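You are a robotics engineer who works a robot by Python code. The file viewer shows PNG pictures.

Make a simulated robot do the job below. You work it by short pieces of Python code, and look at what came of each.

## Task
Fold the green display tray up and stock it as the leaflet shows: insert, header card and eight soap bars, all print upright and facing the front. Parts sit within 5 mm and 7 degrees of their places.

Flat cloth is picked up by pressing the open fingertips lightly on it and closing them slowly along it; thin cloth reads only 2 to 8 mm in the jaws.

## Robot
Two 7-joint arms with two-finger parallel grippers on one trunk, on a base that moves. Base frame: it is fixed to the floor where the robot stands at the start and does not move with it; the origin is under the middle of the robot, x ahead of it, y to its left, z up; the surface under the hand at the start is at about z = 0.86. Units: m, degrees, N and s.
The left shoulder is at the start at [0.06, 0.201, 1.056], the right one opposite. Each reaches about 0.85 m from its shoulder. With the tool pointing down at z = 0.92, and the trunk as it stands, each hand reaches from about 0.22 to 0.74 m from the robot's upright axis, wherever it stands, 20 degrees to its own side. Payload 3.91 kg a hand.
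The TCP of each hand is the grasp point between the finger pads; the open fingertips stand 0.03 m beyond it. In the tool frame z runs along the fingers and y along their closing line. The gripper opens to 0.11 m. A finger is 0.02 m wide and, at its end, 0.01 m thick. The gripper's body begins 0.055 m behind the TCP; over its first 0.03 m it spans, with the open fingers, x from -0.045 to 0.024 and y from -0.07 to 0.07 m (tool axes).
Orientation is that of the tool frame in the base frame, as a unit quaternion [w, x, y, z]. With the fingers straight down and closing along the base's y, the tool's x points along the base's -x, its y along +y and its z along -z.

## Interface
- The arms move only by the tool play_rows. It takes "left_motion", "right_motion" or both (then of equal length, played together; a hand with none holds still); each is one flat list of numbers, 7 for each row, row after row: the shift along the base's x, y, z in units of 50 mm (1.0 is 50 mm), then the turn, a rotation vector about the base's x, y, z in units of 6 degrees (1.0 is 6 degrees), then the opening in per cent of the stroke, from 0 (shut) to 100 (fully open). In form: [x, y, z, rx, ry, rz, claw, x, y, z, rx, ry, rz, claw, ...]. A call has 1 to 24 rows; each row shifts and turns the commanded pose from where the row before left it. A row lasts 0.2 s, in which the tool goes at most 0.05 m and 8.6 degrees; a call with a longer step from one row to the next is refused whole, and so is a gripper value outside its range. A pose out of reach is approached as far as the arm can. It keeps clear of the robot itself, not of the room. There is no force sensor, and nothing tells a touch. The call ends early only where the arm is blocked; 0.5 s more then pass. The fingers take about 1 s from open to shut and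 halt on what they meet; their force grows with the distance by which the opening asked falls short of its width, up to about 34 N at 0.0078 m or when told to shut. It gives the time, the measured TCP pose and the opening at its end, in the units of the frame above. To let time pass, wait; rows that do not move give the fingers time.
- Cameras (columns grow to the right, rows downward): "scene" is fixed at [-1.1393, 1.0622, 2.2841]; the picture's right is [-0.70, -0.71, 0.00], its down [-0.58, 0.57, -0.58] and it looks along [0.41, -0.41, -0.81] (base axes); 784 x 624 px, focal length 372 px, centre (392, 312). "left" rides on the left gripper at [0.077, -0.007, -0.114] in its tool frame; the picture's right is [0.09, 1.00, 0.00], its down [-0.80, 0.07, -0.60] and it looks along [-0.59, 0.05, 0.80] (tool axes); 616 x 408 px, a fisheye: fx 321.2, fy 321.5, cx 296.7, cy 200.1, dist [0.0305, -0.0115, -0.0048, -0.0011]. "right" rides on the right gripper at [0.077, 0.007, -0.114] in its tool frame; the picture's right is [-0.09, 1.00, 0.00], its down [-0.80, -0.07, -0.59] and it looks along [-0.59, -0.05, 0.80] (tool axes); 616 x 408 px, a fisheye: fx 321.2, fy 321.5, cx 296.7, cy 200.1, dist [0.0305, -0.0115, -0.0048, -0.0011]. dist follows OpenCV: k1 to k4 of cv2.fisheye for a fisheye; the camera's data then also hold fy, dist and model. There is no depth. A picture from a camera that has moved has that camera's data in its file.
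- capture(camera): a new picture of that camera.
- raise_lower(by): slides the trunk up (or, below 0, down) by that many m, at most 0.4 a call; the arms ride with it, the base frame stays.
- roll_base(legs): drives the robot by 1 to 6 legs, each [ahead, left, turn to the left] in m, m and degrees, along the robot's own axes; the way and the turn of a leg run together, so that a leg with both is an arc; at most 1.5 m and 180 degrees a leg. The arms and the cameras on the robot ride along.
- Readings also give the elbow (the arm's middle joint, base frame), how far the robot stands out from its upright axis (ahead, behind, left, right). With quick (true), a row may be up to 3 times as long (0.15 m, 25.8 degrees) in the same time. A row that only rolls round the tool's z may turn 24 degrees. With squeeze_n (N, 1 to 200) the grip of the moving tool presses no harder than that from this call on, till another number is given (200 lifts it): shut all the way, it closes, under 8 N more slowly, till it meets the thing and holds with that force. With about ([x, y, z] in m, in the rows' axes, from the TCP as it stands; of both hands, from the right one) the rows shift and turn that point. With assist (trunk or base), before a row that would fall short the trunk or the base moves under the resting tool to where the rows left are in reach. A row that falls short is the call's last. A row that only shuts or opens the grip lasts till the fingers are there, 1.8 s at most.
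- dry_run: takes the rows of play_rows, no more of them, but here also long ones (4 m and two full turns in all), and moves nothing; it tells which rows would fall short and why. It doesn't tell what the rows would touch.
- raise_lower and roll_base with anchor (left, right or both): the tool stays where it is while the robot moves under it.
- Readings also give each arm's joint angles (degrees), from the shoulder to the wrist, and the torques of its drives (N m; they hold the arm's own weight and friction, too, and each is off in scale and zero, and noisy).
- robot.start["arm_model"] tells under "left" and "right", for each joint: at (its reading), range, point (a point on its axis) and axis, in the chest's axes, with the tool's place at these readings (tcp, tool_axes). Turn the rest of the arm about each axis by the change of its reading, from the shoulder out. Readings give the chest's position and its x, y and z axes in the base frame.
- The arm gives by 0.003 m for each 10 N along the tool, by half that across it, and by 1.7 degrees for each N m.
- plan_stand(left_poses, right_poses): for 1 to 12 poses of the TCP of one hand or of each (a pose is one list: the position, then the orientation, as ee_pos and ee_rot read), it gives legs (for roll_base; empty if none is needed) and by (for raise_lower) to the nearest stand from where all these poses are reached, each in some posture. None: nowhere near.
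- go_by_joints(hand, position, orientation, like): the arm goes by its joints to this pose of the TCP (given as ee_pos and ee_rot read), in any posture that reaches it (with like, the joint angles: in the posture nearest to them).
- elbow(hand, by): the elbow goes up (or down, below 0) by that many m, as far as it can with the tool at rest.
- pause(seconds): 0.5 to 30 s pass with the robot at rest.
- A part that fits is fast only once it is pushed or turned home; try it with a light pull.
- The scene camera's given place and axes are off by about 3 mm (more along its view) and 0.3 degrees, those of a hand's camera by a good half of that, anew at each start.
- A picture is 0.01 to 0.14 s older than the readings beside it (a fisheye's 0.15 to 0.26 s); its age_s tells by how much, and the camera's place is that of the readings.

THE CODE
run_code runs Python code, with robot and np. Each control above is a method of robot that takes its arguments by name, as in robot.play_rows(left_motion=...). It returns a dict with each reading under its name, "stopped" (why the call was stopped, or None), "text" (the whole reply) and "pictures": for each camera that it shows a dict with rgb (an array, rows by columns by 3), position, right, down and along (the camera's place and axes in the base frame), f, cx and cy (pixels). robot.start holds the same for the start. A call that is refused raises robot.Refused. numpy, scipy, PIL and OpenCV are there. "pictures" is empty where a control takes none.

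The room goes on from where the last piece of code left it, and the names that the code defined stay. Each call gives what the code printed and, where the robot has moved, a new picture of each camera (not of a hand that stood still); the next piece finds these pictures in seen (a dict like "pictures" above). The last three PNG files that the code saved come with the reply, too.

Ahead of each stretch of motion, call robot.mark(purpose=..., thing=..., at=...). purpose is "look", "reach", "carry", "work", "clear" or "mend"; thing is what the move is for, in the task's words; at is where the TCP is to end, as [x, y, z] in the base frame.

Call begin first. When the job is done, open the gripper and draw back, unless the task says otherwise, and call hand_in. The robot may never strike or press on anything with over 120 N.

Request:
begin()

```text
The code runs in /workdir/runs/start0.
time_s: 0.0
left_ee_pos: [0.3886, 0.2728, 1.1949]
left_ee_rot: [0.0, 0.0, 1.0, 0.001]
left_grip_width: 0.1099
left_joint angles: [-8.7, 3.3, 0.4, 84.7, -19.9, 95.0, 7.9]
left_joint torques: [-2.08, -5.93, 2.05, -6.32, 0.05, 0.06, -0.02]
left_elbow: [0.0789, 0.3137, 1.3736]
right_ee_pos: [0.3768, -0.0338, 1.1193]
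right_ee_rot: [0.0, 0.0, 1.0, -0.001]
right_grip_width: 0.11
right_joint angles: [-18.8, 21.4, 25.7, 93.5, -23.6, 82.4, 50.4]
right_joint torques: [-2.93, -9.82, 2.51, -5.71, 0.03, 0.11, 0.02]
right_elbow: [0.1774, -0.2702, 1.3638]
trunk travel left (down, up): [-0.5, 0.09]
robot x, y, heading: [0.0013, 0.0002, 0.0]
stands out: [0.434, 0.287, 0.38, 0.344]
chest position: [0.0015, -0.0008, 1.0565]
chest axes: [[1.0, 0.0, -0.0014], [0.0, 1.0, -0.0005], [0.0014, 0.0005, 1.0]]
at 0 s; pictures: scene, right, left
```

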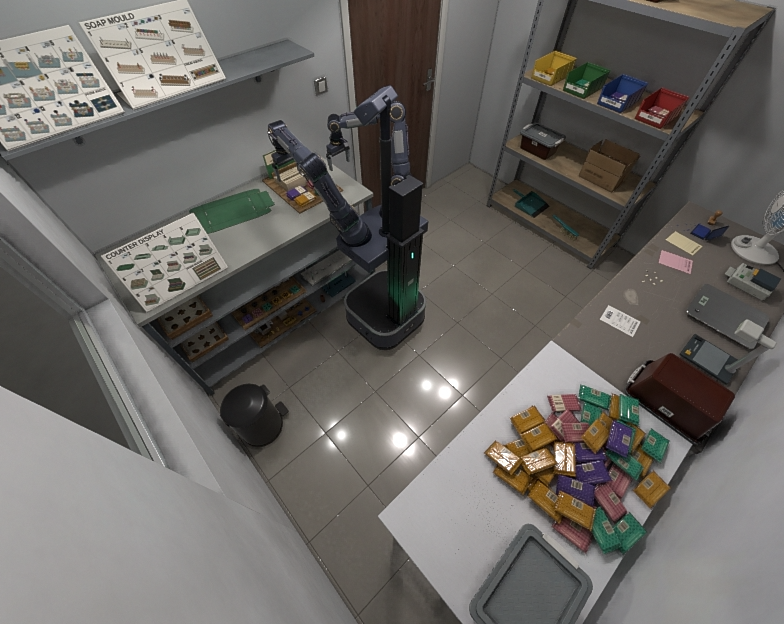

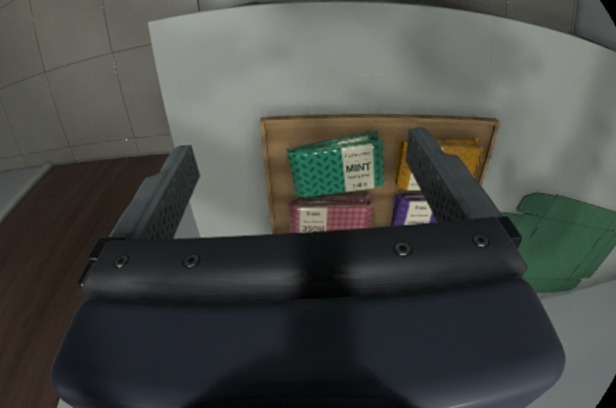

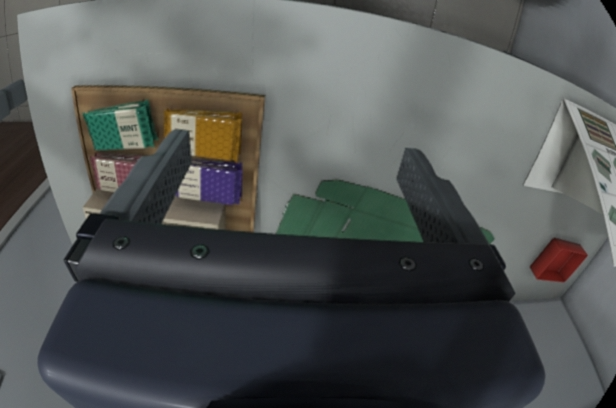

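```python
from PIL import Image
import cv2, os
print(robot.start.keys())
print(robot.start['text'])
P=robot.start['pictures']
for k,v in P.items():
    print(k,{a:b for a,b in v.items() if a!='rgb'})
im=Image.fromarray(P['scene']['rgb'])
im.crop((80,120,400,340)).resize((1600,1100),Image.LANCZOS).save('a.png')
im.crop((90,200,240,330)).resize((1500,1300),Image.LANCZOS).save('b.png')
im.crop((0,0,240,160)).resize((1500,1000),Image.LANCZOS).save('c.png')
print(robot.start['arm_model'])
```

```text
dict_keys(['stopped', 'text', 'time_s', 'left_ee_pos', 'left_ee_rot', 'left_grip_width', 'left_joint angles', 'left_joint torques', 'left_elbow', 'right_ee_pos', 'right_ee_rot', 'right_grip_width', 'right_joint angles', 'right_joint torques', 'right_elbow', 'trunk travel left (down, up)', 'robot x, y, heading', 'stands out', 'chest position', 'chest axes', 'pictures', 'arm_model'])
time_s: 0.0
left_ee_pos: [0.3886, 0.2728, 1.1949]
left_ee_rot: [0.0, 0.0, 1.0, 0.001]
left_grip_width: 0.1099
left_joint angles: [-8.7, 3.3, 0.4, 84.7, -19.9, 95.0, 7.9]
left_joint torques: [-2.08, -5.93, 2.05, -6.32, 0.05, 0.06, -0.02]
left_elbow: [0.0789, 0.3137, 1.3736]
right_ee_pos: [0.3768, -0.0338, 1.1193]
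right_ee_rot: [0.0, 0.0, 1.0, -0.001]
right_grip_width: 0.11
right_joint angles: [-18.8, 21.4, 25.7, 93.5, -23.6, 82.4, 50.4]
right_joint torques: [-2.93, -9.82, 2.51, -5.71, 0.03, 0.11, 0.02]
right_elbow: [0.1774, -0.2702, 1.3638]
trunk travel left (down, up): [-0.5, 0.09]
robot x, y, heading: [0.0013, 0.0002, 0.0]
stands out: [0.434, 0.287, 0.38, 0.344]
chest position: [0.0015, -0.0008, 1.0565]
chest axes: [[1.0, 0.0, -0.0014], [0.0, 1.0, -0.0005], [0.0014, 0.0005, 1.0]]
scene {'position': array([-1.1393,  1.0622,  2.2841]), 'right': array([-0.7039, -0.7103,  0.    ]), 'down': array([-0.5784,  0.5732, -0.5805]), 'along': array([ 0.4123, -0.4086, -0.8143]), 'f': 371.6, 'cx': 392.0, 'cy': 312.0, 'age_s': 0.044}
right {'position': array([ 0.2975, -0.025 ,  1.2329]), 'right': array([ 0.0904,  0.9959, -0.0012]), 'down': array([ 0.8006, -0.072 ,  0.5949]), 'along': array([ 0.5924, -0.0548, -0.8038]), 'f': 321.2, 'cx': 296.7, 'cy': 200.1, 'fy': 321.5, 'dist': array([ 0.0305, -0.0115, -0.0048, -0.0011]), 'model': 'fisheye', 'age_s': 0.177}
left {'position': array([0.3128, 0.2657, 1.3083]), 'right': array([-0.0894,  0.996 , -0.0024]), 'down': array([0.8008, 0.0733, 0.5945]), 'along': array([ 0.5923,  0.0512, -0.8041]), 'f': 321.2, 'cx': 296.7, 'cy': 200.1, 'fy': 321.5, 'dist': array([ 0.0305, -0.0115, -0.0048, -0.0011]), 'model': 'fisheye', 'age_s': 0.243}
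{'left': {'at': [-8.7, 3.3, 0.41, 84.66, -19.9, 95.01, 7.88], 'range': [[-129.0, 129.0], [-84.0, 118.0], [-147.0, 147.0], [2.0, 152.0], [-164.0, 164.0], [-115.0, 115.0], [-172.0, 172.0]], 'point': [[0.0587, 0.1458, -0.1508], [0.0585, 0.2009, 0.0004], [0.0642, 0.2348, 0.0958], [0.0773, 0.3137, 0.3185], [0.1758, 0.3001, 0.3274], [0.3852, 0.2711, 0.3462], [0.3853, 0.2712, 0.2762]], 'axis': [[-0.0013, 0.3425, 0.9395], [0.1517, 0.9287, -0.3383], [-0.0556, -0.3337, -0.941], [0.1588, 0.9275, -0.3383], [-0.9867, 0.1365, -0.089], [0.137, 0.9906, 0.0007], [-0.0018, -0.0005, 1.0]], 'slides': [False, False, False, False, False, False, False], 'tcp': [0.3855, 0.2712, 0.1412], 'tool_axes': [[-1.0, -0.0001, -0.0018], [-0.0001, 1.0, 0.0005], [0.0018, 0.0005, -1.0]]}, 'right': {'at': [-18.79, 21.4, 25.69, 93.45, -23.6, 82.44, 50.39], 'range': [[-129.0, 129.0], [-84.0, 118.0], [-147.0, 147.0], [2.0, 152.0], [-164.0, 164.0], [-115.0, 115.0], [-172.0, 172.0]], 'point': [[0.0587, -0.1466, -0.1509], [0.0585, -0.2019, 0.0002], [0.0934, -0.2231, 0.093], [0.1749, -0.2726, 0.3096], [0.2381, -0.1964, 0.2967], [0.3723, -0.0345, 0.2693], [0.3725, -0.0344, 0.1993]], 'axis': [[0.0013, 0.3433, -0.9392], [-0.3225, 0.8892, 0.3246], [0.3442, -0.2093, 0.9153], [-0.6729, 0.6249, 0.3959], [0.6329, 0.7634, -0.1292], [-0.77, 0.6381, -0.0011], [0.0024, 0.0012, -1.0]], 'slides': [False, False, False, False, False, False, False], 'tcp': [0.3728, -0.0342, 0.0643], 'tool_axes': [[-1.0, 0.0008, -0.0024], [0.0007, 1.0, 0.0012], [0.0024, 0.0012, -1.0]]}}
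at 0 s; pictures: a.png, b.png, c.png
```

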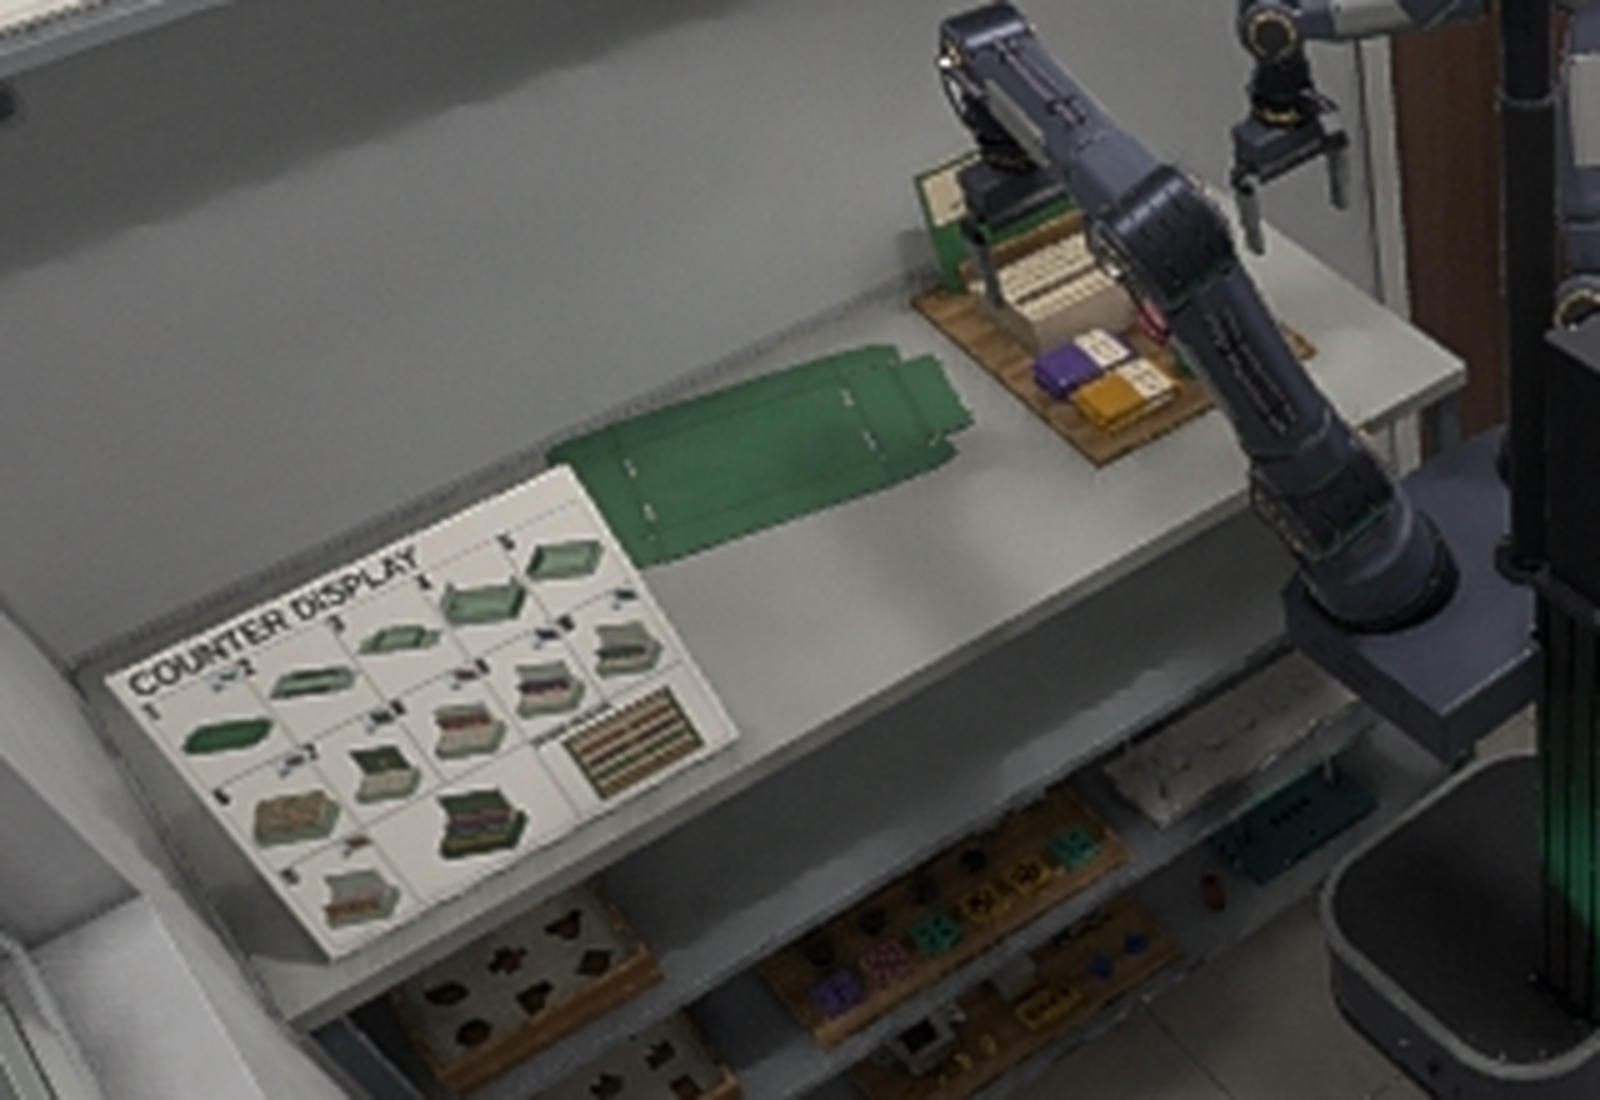

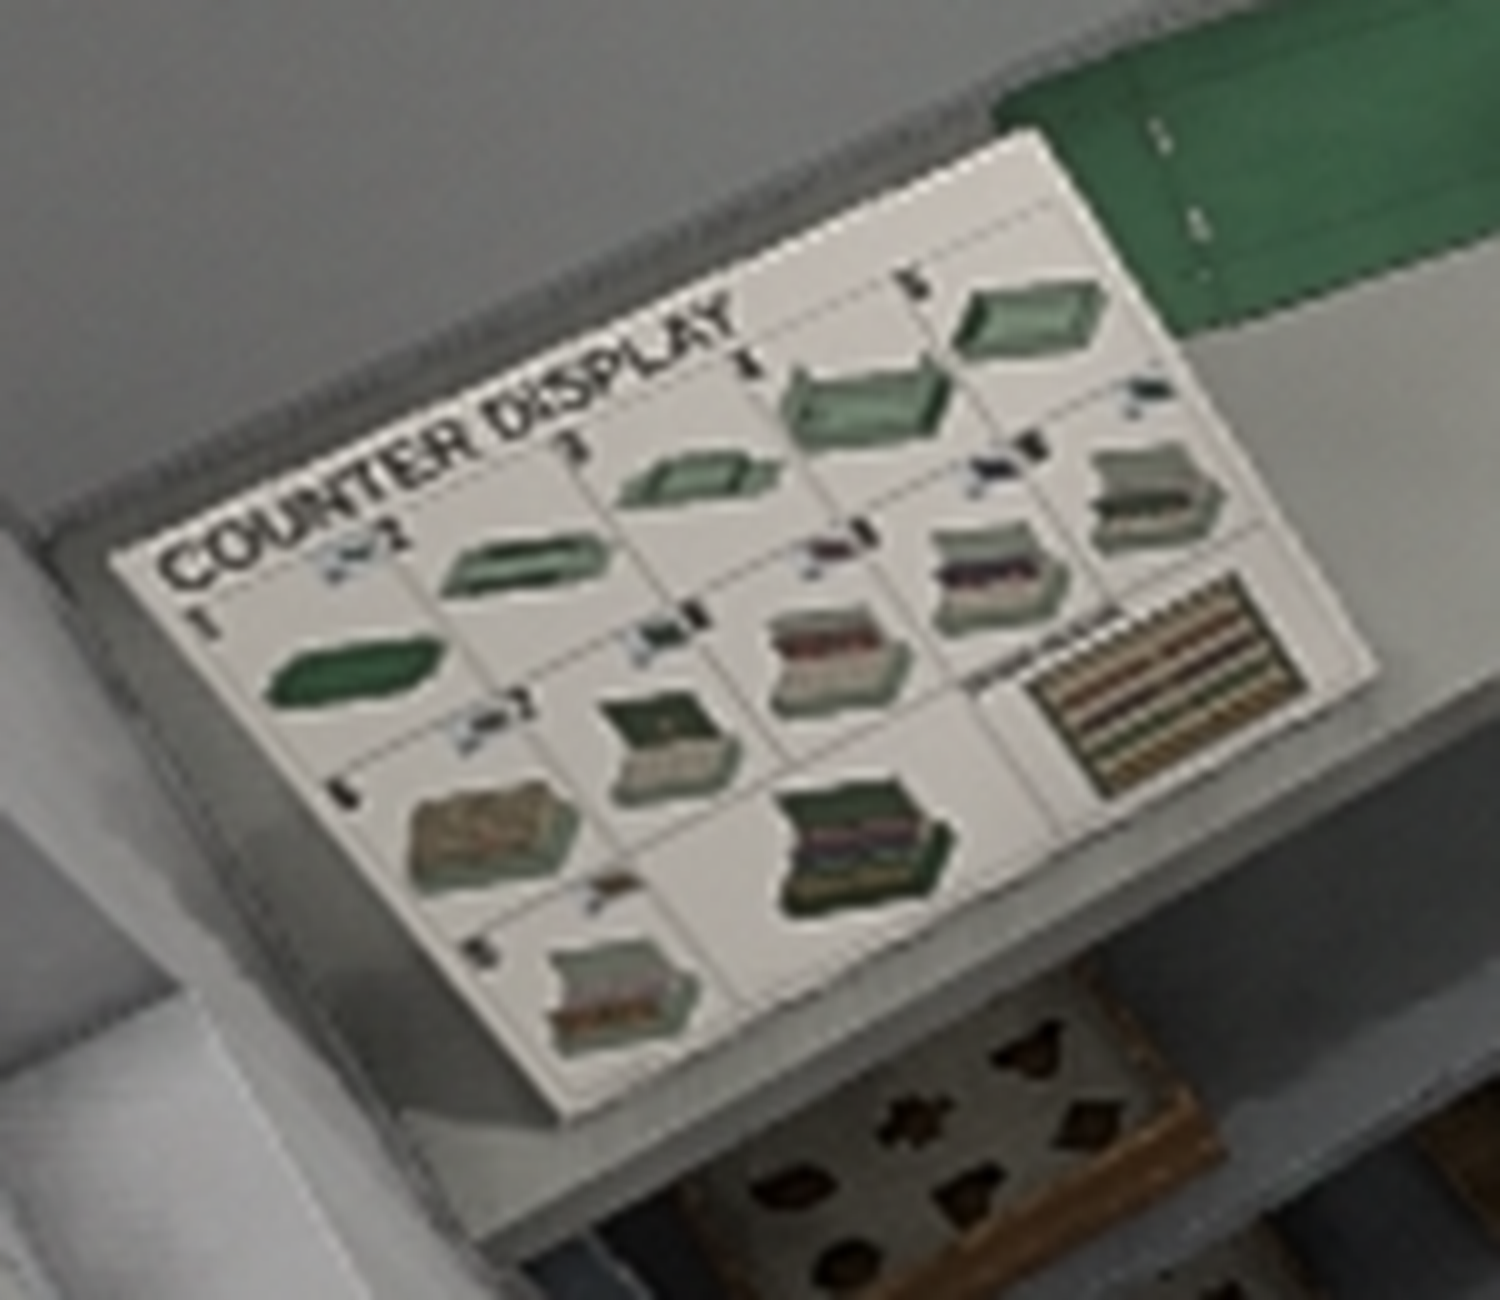

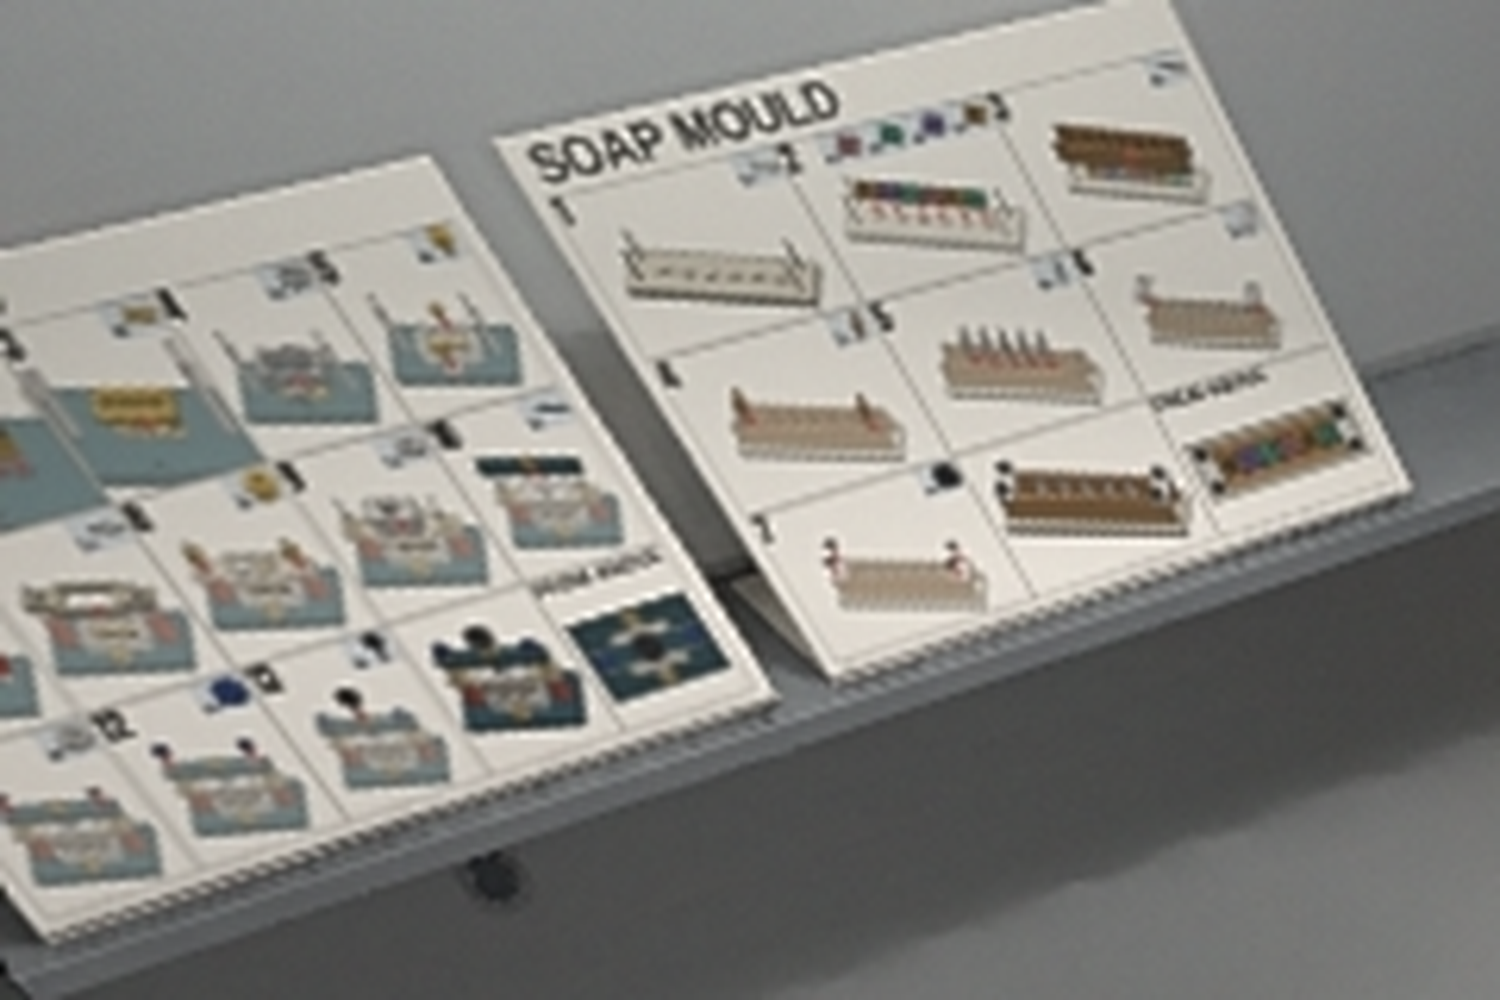

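```python
from scipy.spatial.transform import Rotation as Rot
np.set_printoptions(precision=4,suppress=True,linewidth=150)
def Rcam(c): return np.stack([c['right'],c['down'],c['along']],1)
def ray(c,u,v):
    if c.get('model')=='fisheye':
        x=(u-c['cx'])/c['f']; y=(v-c['cy'])/c['fy']; td=np.hypot(x,y); k=c['dist']; t=td
        for i in range(20):
            f=t*(1+k[0]*t**2+k[1]*t**4+k[2]*t**6+k[3]*t**8)-td
            t-=f/(1+3*k[0]*t**2+5*k[1]*t**4+7*k[2]*t**6+9*k[3]*t**8)
        s=np.sin(t)/max(td,1e-12); d=np.array([x*s,y*s,np.cos(t)])
    else:
        d=np.array([(u-c['cx'])/c['f'],(v-c['cy'])/c['f'],1.]); d/=np.linalg.norm(d)
    d=Rcam(c)@d
    return d/np.linalg.norm(d)
def onz(c,u,v,z):
    d=ray(c,u,v); p=np.array(c['position']); return p+d*(z-p[2])/d[2]
def onplane(c,u,v,p0,n):
    d=ray(c,u,v); p=np.array(c['position']); n=np.array(n,float); return p+d*((np.array(p0)-p)@n)/(d@n)
def proj(c,X):
    X=np.asarray(X,float); q=(X-np.array(c['position']))@Rcam(c)
    if c.get('model')=='fisheye':
        r=np.hypot(q[...,0],q[...,1]); t=np.arctan2(r,q[...,2]); k=c['dist']
        td=t*(1+k[0]*t**2+k[1]*t**4+k[2]*t**6+k[3]*t**8); s=td/np.maximum(r,1e-12)
        return np.stack([c['cx']+c['f']*q[...,0]*s,c['cy']+c['fy']*q[...,1]*s],-1)
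    return np.stack([c['cx']+c['f']*q[...,0]/q[...,2],c['cy']+c['f']*q[...,1]/q[...,2]],-1)
def tri(obs):
    A=np.zeros((3,3));b=np.zeros(3)
    for c,u,v in obs:
        d=ray(c,u,v);M=np.eye(3)-np.outer(d,d);A+=M;b+=M@np.array(c['position'])
    X=np.linalg.solve(A,b)
    return X,[np.round(proj(c,X)-[u,v],1) for c,u,v in obs]
def warp(c,O,ex,ey,W,H,res):
    # picture of plane: O top-left, ex to right, ey downward
    us,vs=np.meshgrid(np.arange(int(W/res))*res,np.arange(int(H/res))*res)
    X=np.array(O)+us[...,None]*np.array(ex)+vs[...,None]*np.array(ey)
    uv=proj(c,X).astype(np.float32)
    return cv2.remap(c['rgb'],uv[...,0],uv[...,1],cv2.INTER_CUBIC)
def top(c,x0,x1,y0,y1,z,res=0.0005,grid=0.05,name=None):
    # top view: up=+x, left=+y
    im=warp(c,[x1,y1,z],[0,-1,0],[-1,0,0],y1-y0,x1-x0,res).copy()
    if grid:
        for x in np.arange(np.ceil(x0/grid)*grid,x1,grid):
            v=int(round((x1-x)/res)); cv2.line(im,(0,v),(12,v),(255,255,0),1); cv2.putText(im,'%.2f'%x,(14,v+4),0,0.45,(255,255,0),1)
            for y in np.arange(np.ceil(y0/grid)*grid,y1,grid):
                cv2.drawMarker(im,(int(round((y1-y)/res)),v),(255,255,0),0,5,1)
        for y in np.arange(np.ceil(y0/grid)*grid,y1,grid):
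            u=int(round((y1-y)/res)); cv2.line(im,(u,0),(u,12),(255,255,0),1); cv2.putText(im,'%.2f'%y,(u-16,26),0,0.45,(255,255,0),1)
    if name: Image.fromarray(im).save(name)
    return im
def crop(c,u0,v0,u1,v1,s,name,gain=1.0,ticks=True):
    im=c['rgb'][v0:v1,u0:u1]
    im=cv2.resize(im,None,fx=s,fy=s,interpolation=cv2.INTER_CUBIC)
    im=np.clip(im.astype(float)*gain,0,255).astype(np.uint8)
    if ticks:
        st=10 if s>=5 else (20 if s>=3 else 50)
        for u in range((u0//st+1)*st,u1,st):
            x=int((u-u0+.5)*s); cv2.line(im,(x,0),(x,8),(255,255,0),1); cv2.putText(im,str(u),(x-12,20),0,0.4,(255,255,0),1)
        for v in range((v0//st+1)*st,v1,st):
            y=int((v-v0+.5)*s); cv2.line(im,(0,y),(8,y),(255,255,0),1); cv2.putText(im,str(v),(10,y+4),0,0.4,(255,255,0),1)
    Image.fromarray(im).save(name); return im
S0=P['scene'];L0=P['left'];R0=P['right']
top(S0,0.2,0.9,-0.35,1.15,0.86,0.001,0.1,'a.png')
top(L0,0.2,0.9,-0.35,1.15,0.86,0.001,0.1,'b.png')
top(R0,0.2,0.9,-0.35,1.15,0.86,0.001,0.1,'c.png')
```

```text
at 0 s; pictures: a.png, b.png, c.png
```

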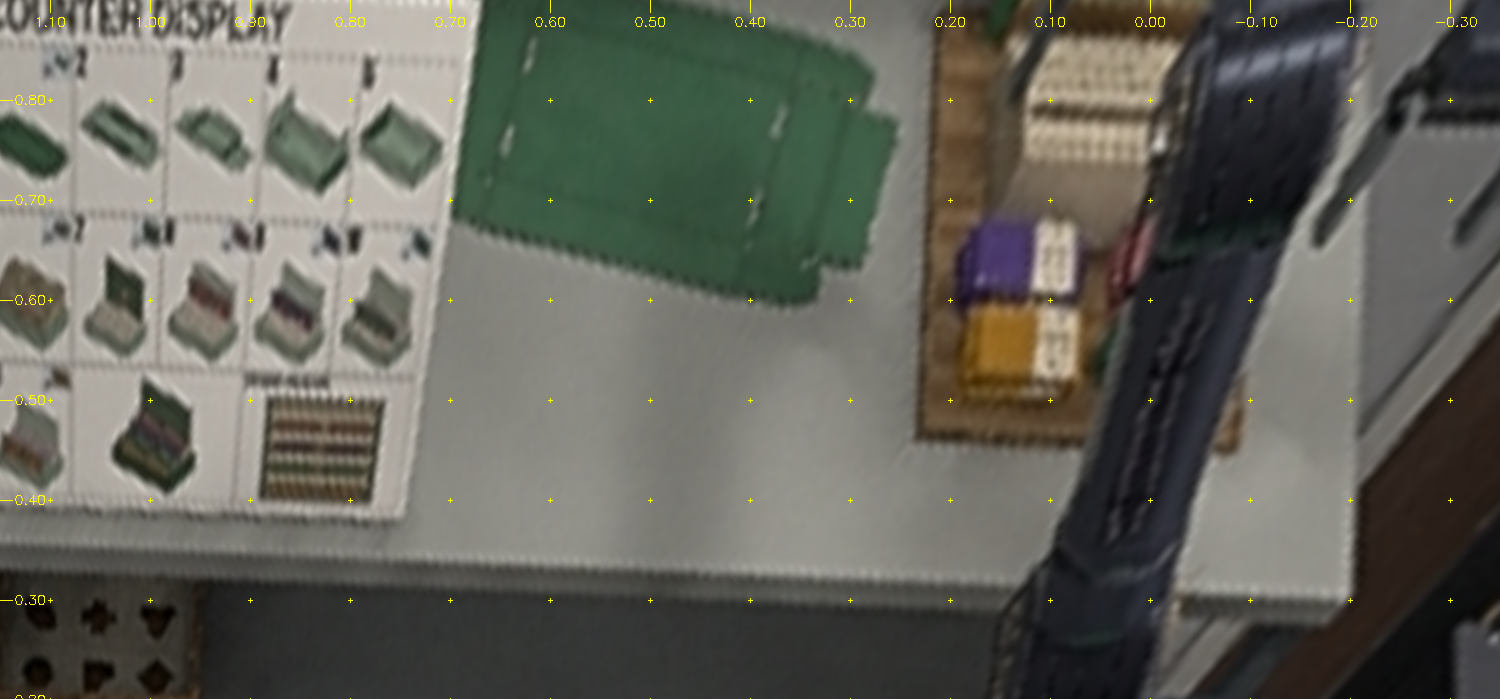

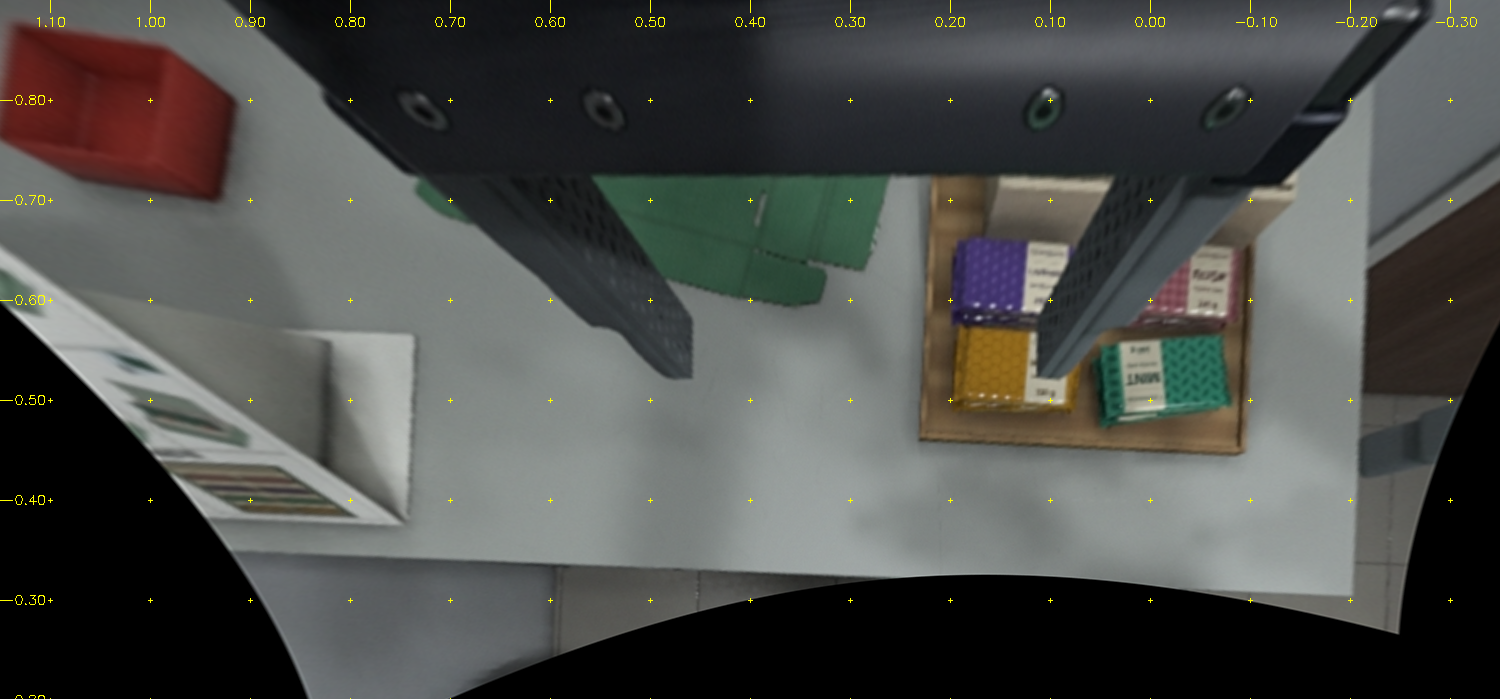

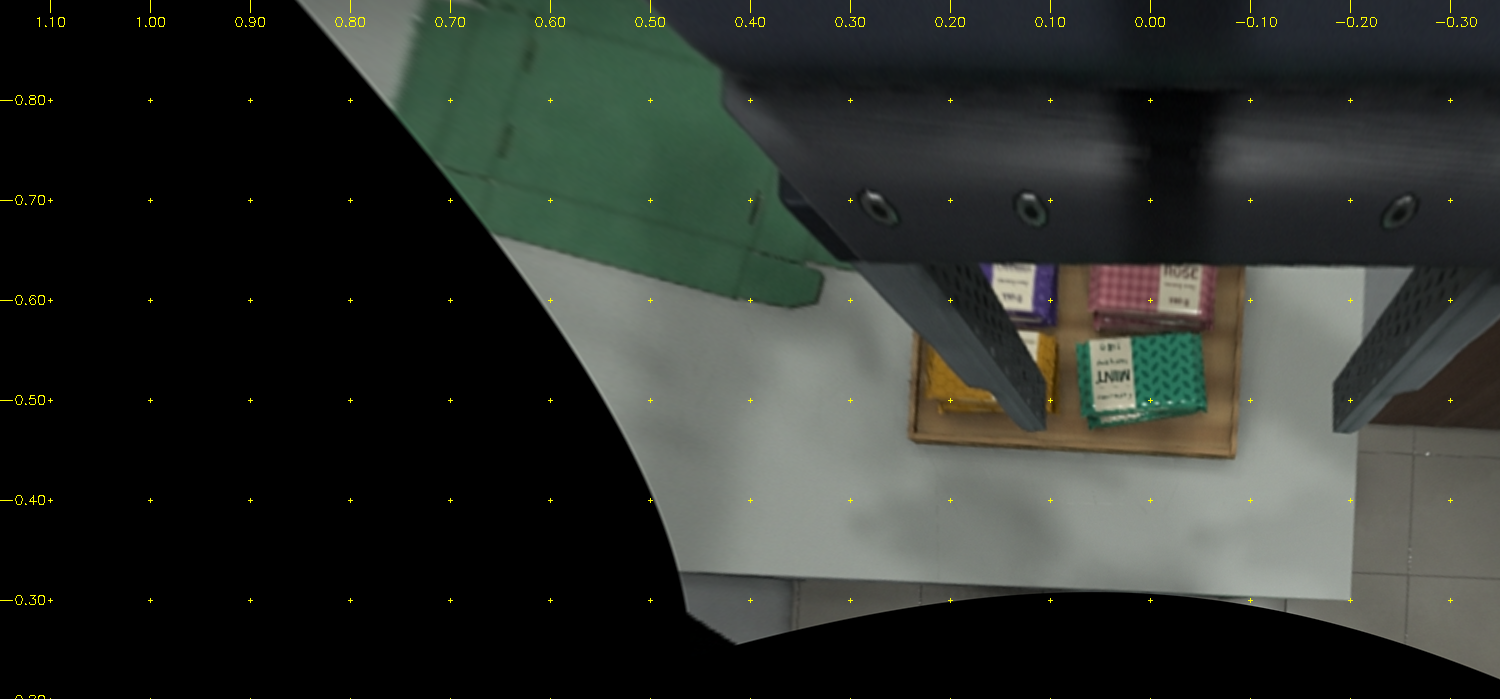

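```python
crop(L0,500,80,616,300,6,'a.png')
crop(S0,90,200,240,330,9,'b.png')
```

```text
at 0 s; pictures: a.png, b.png
```

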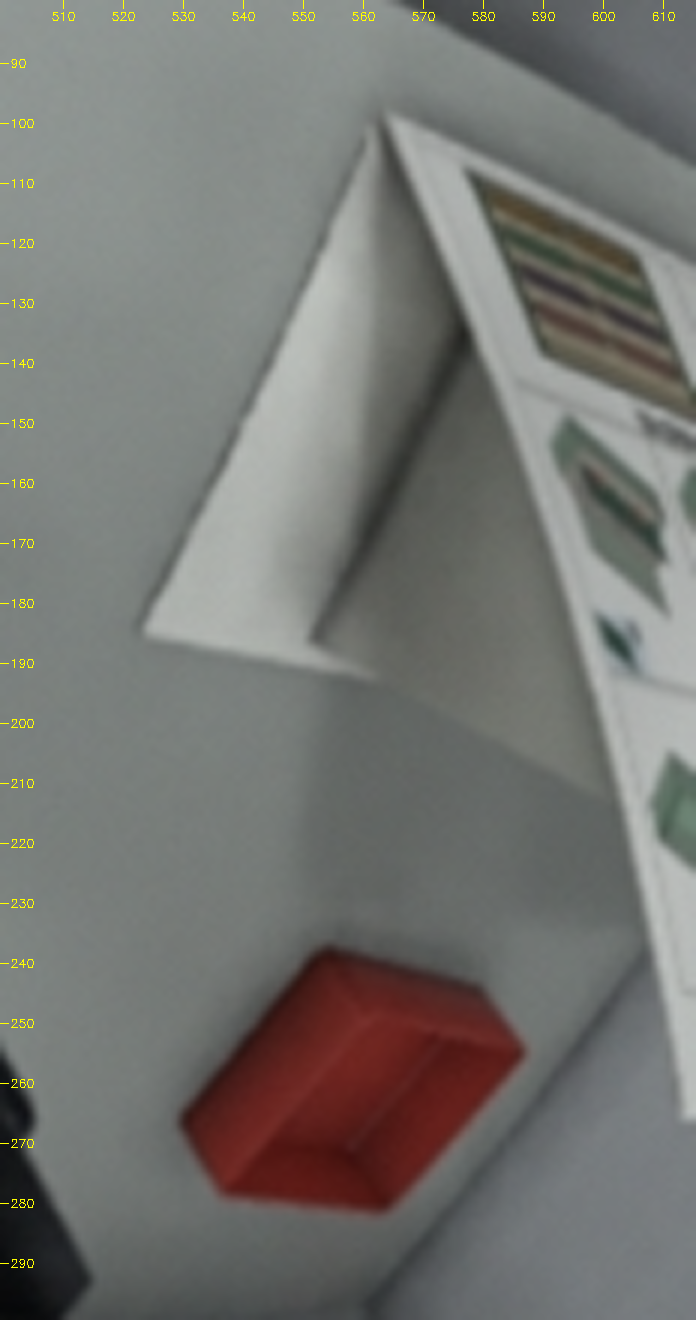

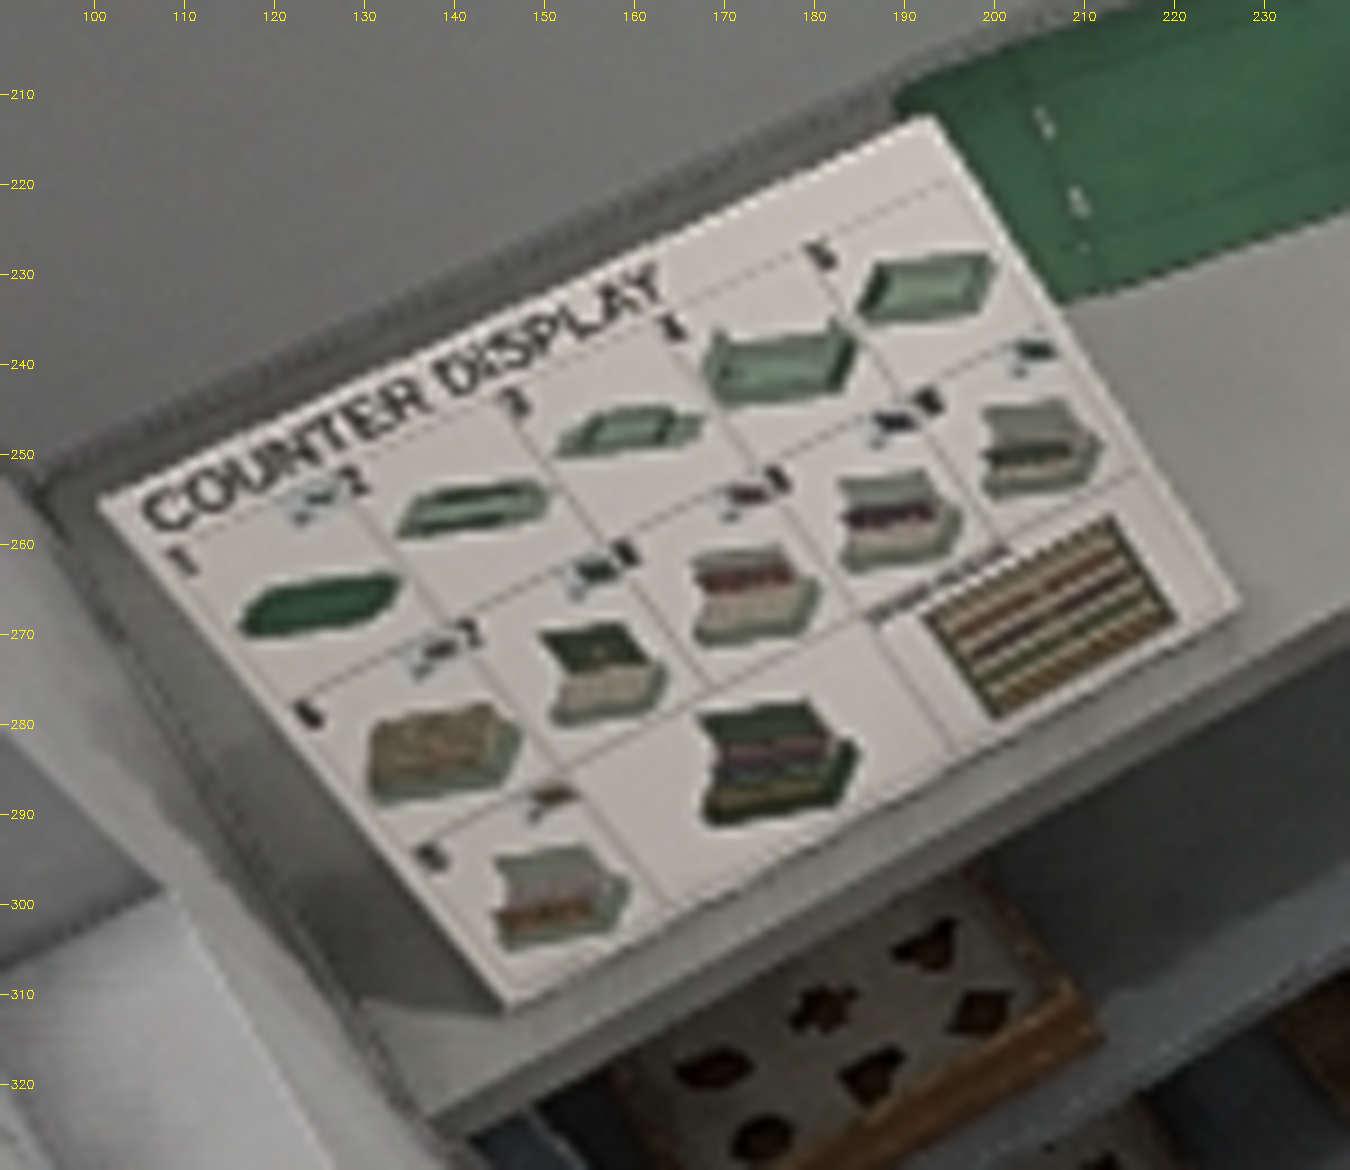

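```python
BR,e=tri([(S0,227.5,266.5),(L0,563.5,98)]);print(BR,e)
TR,e=tri([(S0,193,212),(L0,613,266)]);print(TR,e)
BL=onz(S0,146,312.3,BR[2]);print(BL)
n=np.cross(BR-BL,TR-BR);n/=np.linalg.norm(n);print(n)
TL=onplane(S0,100.3,255.5,BR,n);print(TL)
def avg(cam,n=8):
    acc=0
    for i in range(n):
        r=robot.capture(camera=cam); c=r['pictures'][cam]; acc=acc+c['rgb'].astype(float)
    c=dict(c); c['rgb']=np.clip(acc/n+.5,0,255).astype(np.uint8); return c
SA=avg('scene',6)
ex=(BR-BL)/np.linalg.norm(BR-BL);ey=(BR-TR)/np.linalg.norm(BR-TR)
Image.fromarray(warp(SA,TL,ex,ey,np.linalg.norm(BR-BL),np.linalg.norm(BR-TR),0.0004)).save('a.png')
crop(SA,250,140,350,220,12,'b.png',1.3)
top(SA,0.5,1.05,0.15,0.85,0.86,0.0005,0.05,'c.png')
```

```text
[0.3772 0.7468 0.8624] [array([0.6, 0.3]), array([0.7, 1.5])]
[0.5277 0.74   1.1214] [array([0.2, 0.3]), array([0.1, 1. ])]
[0.3924 1.1705 0.8624]
[-0.8637  0.0311  0.503 ]
[0.544  1.161  1.1232]
at 0 s; pictures: a.png, b.png, c.png
```

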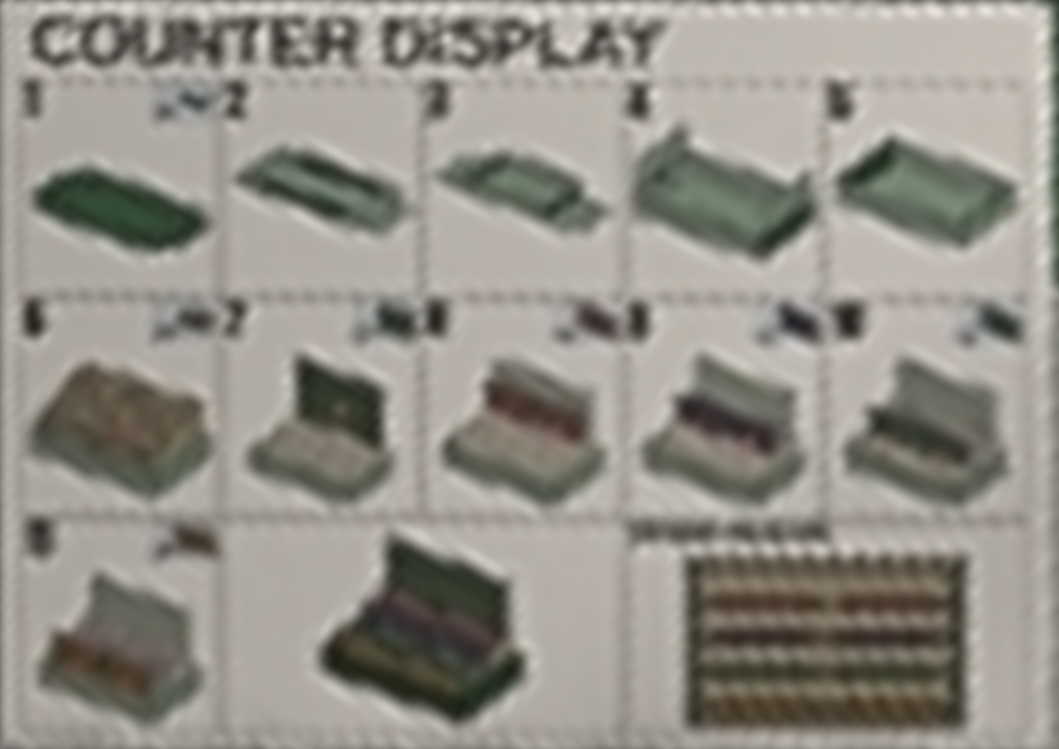

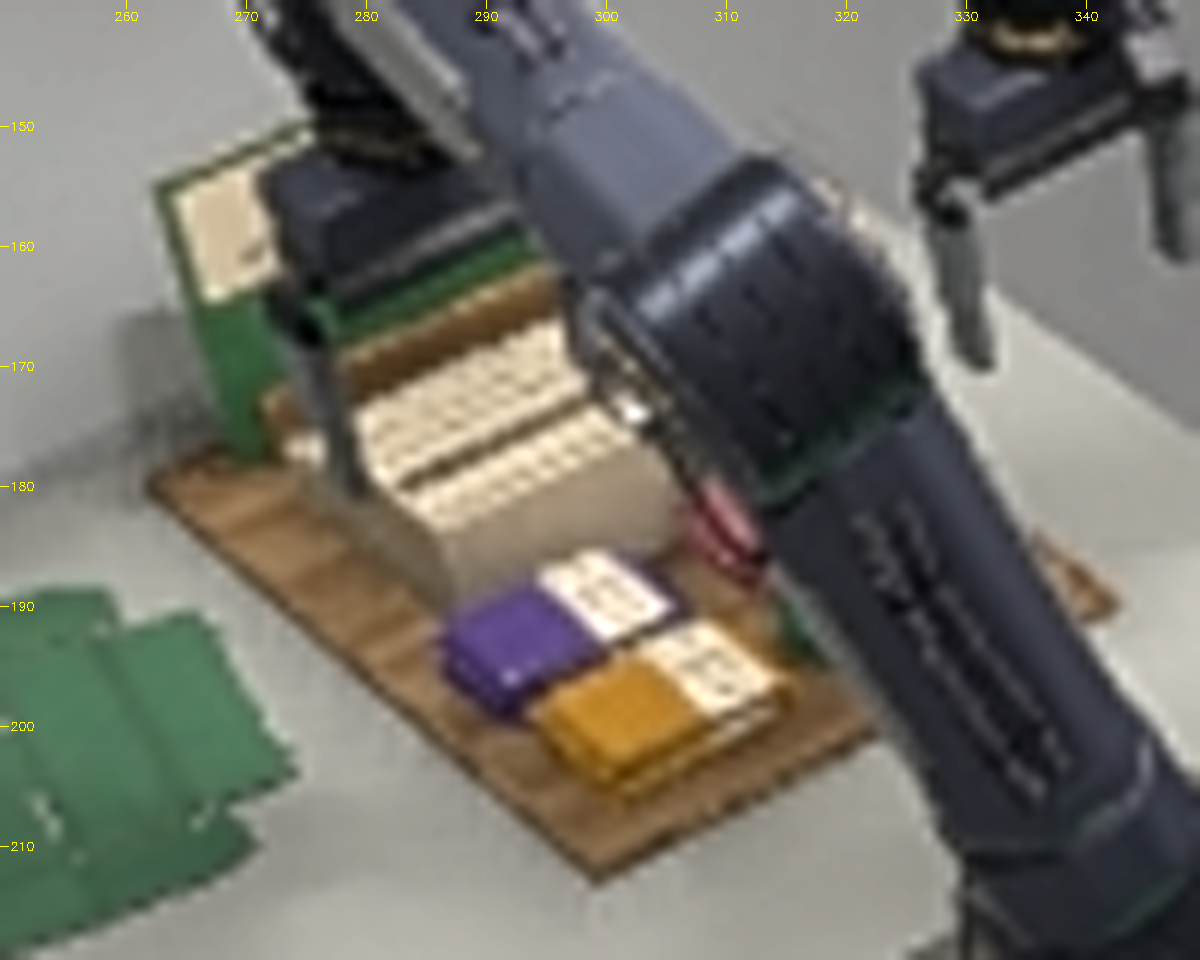

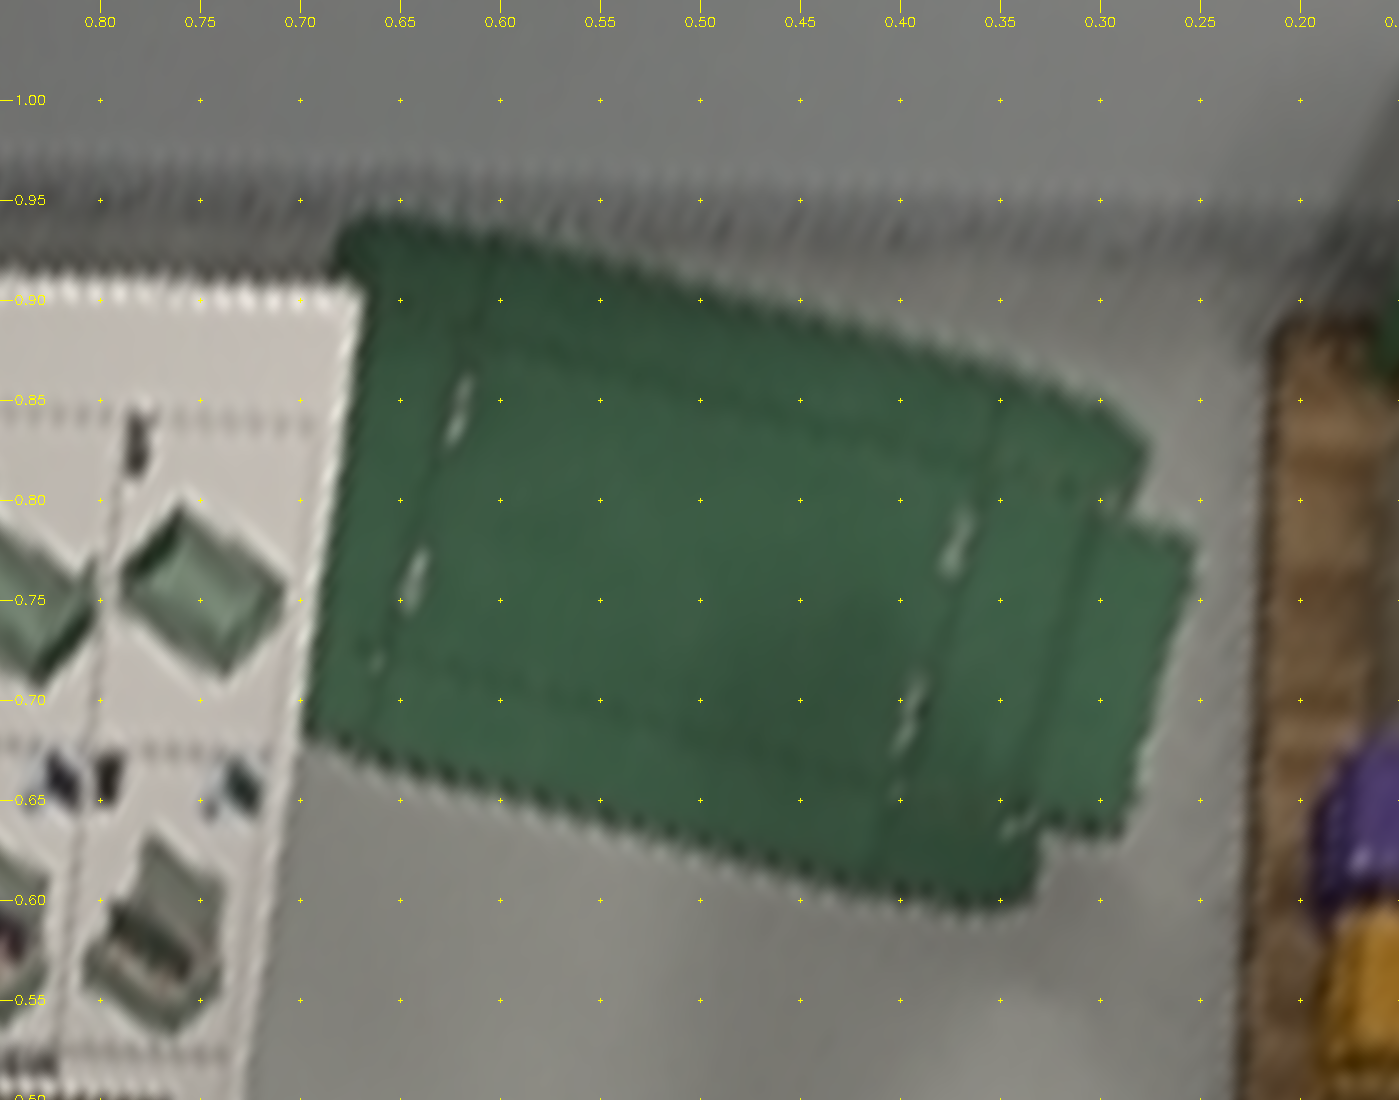

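```python
top(SA,-0.5,0.7,-0.5,1.4,0.2,0.0015,0.1,'a.png')
top(SA,-0.5,0.7,-0.5,1.4,0.0,0.0015,0.1,'b.png')
def q2R(q): return Rot.from_quat([q[1],q[2],q[3],q[0]])
def R2q(R): q=R.as_quat(); return [float(q[3]),float(q[0]),float(q[1]),float(q[2])]
DOWN=Rot.from_matrix(np.diag([-1.,1,-1]))
def rx(a): return Rot.from_euler('x',a,degrees=True)
def ry(a): return Rot.from_euler('y',a,degrees=True)
def rz(a): return Rot.from_euler('z',a,degrees=True)
def RR(z,y):
    z=np.array(z,float);z/=np.linalg.norm(z);y=np.array(y,float);y-=z*(y@z);y/=np.linalg.norm(y)
    return Rot.from_matrix(np.stack([np.cross(y,z),y,z],1))
last=robot.start
cmd={h:[np.array(last[h+'_ee_pos']),q2R(last[h+'_ee_rot']),100.] for h in('left','right')}
def sync(r,hands=('left','right')):
    global last; last=r
    for h in hands: cmd[h][0]=np.array(r[h+'_ee_pos']); cmd[h][1]=q2R(r[h+'_ee_rot'])
def meas(h): return np.array(last[h+'_ee_pos']),q2R(last[h+'_ee_rot'])
def show(r=None):
    r=r or last
    print('t',r['time_s'],'stopped',r['stopped'])
    for h in('left','right'):
        p=np.array(r[h+'_ee_pos']);R=q2R(r[h+'_ee_rot'])
        print(h,p,'err mm',np.round((p-cmd[h][0])*1000,1),'deg',np.round(np.degrees((R*cmd[h][1].inv()).as_rotvec()),1),'w',r[h+'_grip_width'],'\n   q',r[h+'_joint angles'],'elbow',r[h+'_elbow'],'tq',r[h+'_joint torques'])
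def seg(a,b,v=0.045,w=8.0,n=None):
    # a,b = [pos,Rot,grip]; list of poses after a up to b
    d=np.linalg.norm(b[0]-a[0]); rv=(b[1]*a[1].inv()).as_rotvec(); an=np.degrees(np.linalg.norm(rv))
    if n is None: n=max(1,int(np.ceil(d/v-1e-6)),int(np.ceil(an/w-1e-6)))
    return [[a[0]+(b[0]-a[0])*i/n,Rot.from_rotvec(rv*i/n)*a[1],a[2]+(b[2]-a[2])*i/n] for i in range(1,n+1)]
def path(h,wps,start=None):
    # wps: dicts with p,R,g,v,w,n
    cur=start or cmd[h]; out=[]
    for w in wps:
        b=[np.array(w['p'],float) if w.get('p') is not None else cur[0]+np.array(w.get('d',[0,0,0])),w.get('R') if w.get('R') is not None else cur[1],float(w.get('g',cur[2]))]
        out+=seg(cur,b,w.get('v',0.045),w.get('w',8.0),w.get('n')); cur=b
    return out
def rows_of(start,poses):
    cur=start;o=[]
    for b in poses:
        o+=list((b[0]-cur[0])/0.05)+list(np.degrees((b[1]*cur[1].inv()).as_rotvec())/6)+[float(np.clip(b[2],0,100))];cur=b
    return [float(x) for x in o]
def play(left=None,right=None,quiet=False,**kw):
    global last
    ps={h:list(p) for h,p in(('left',left),('right',right)) if p}
    N=max(len(p) for p in ps.values())
    for h in ps: ps[h]+=[ps[h][-1]]*(N-len(ps[h]))
    k=int(np.ceil(N/24)); st=int(np.ceil(N/k))
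    for i in range(0,N,st):
        a={h+'_motion':rows_of(cmd[h],p[i:i+st]) for h,p in ps.items()}
        r=robot.play_rows(**a,**kw); last=r
        for h,p in ps.items(): cmd[h]=list(p[i:i+st][-1])
        if r['stopped']:
            print('STOPPED',r['text']); show(r); sync(r,list(ps)); return r
    if not quiet: show(r)
    return r
def dry(left=None,right=None):
    a={h+'_motion':rows_of(cmd[h],p) for h,p in(('left',left),('right',right)) if p}
    r=robot.dry_run(**a); print(r['text']); return r
def W(p=None,R=None,**k): return dict(p=p,R=R,**k)
def mark(pu,th,at): robot.mark(purpose=pu,thing=th,at=[float(x) for x in at])
print(onz(SA,250,405,0.3),onz(SA,275,425,0.0))
r=robot.plan_stand(left_poses=[[0.33,0.96,1.10]+R2q(ry(-39)*DOWN),[0.68,0.58,0.892]+R2q(DOWN)],right_poses=[[0.68,0.42,0.892]+R2q(DOWN)]);print(r['text'])
```

```text
[-0.0299  1.0752  0.3   ] [-0.0834  1.0376  0.    ]
legs: None
by: None
at 0 s; pictures: scene, a.png, b.png
```

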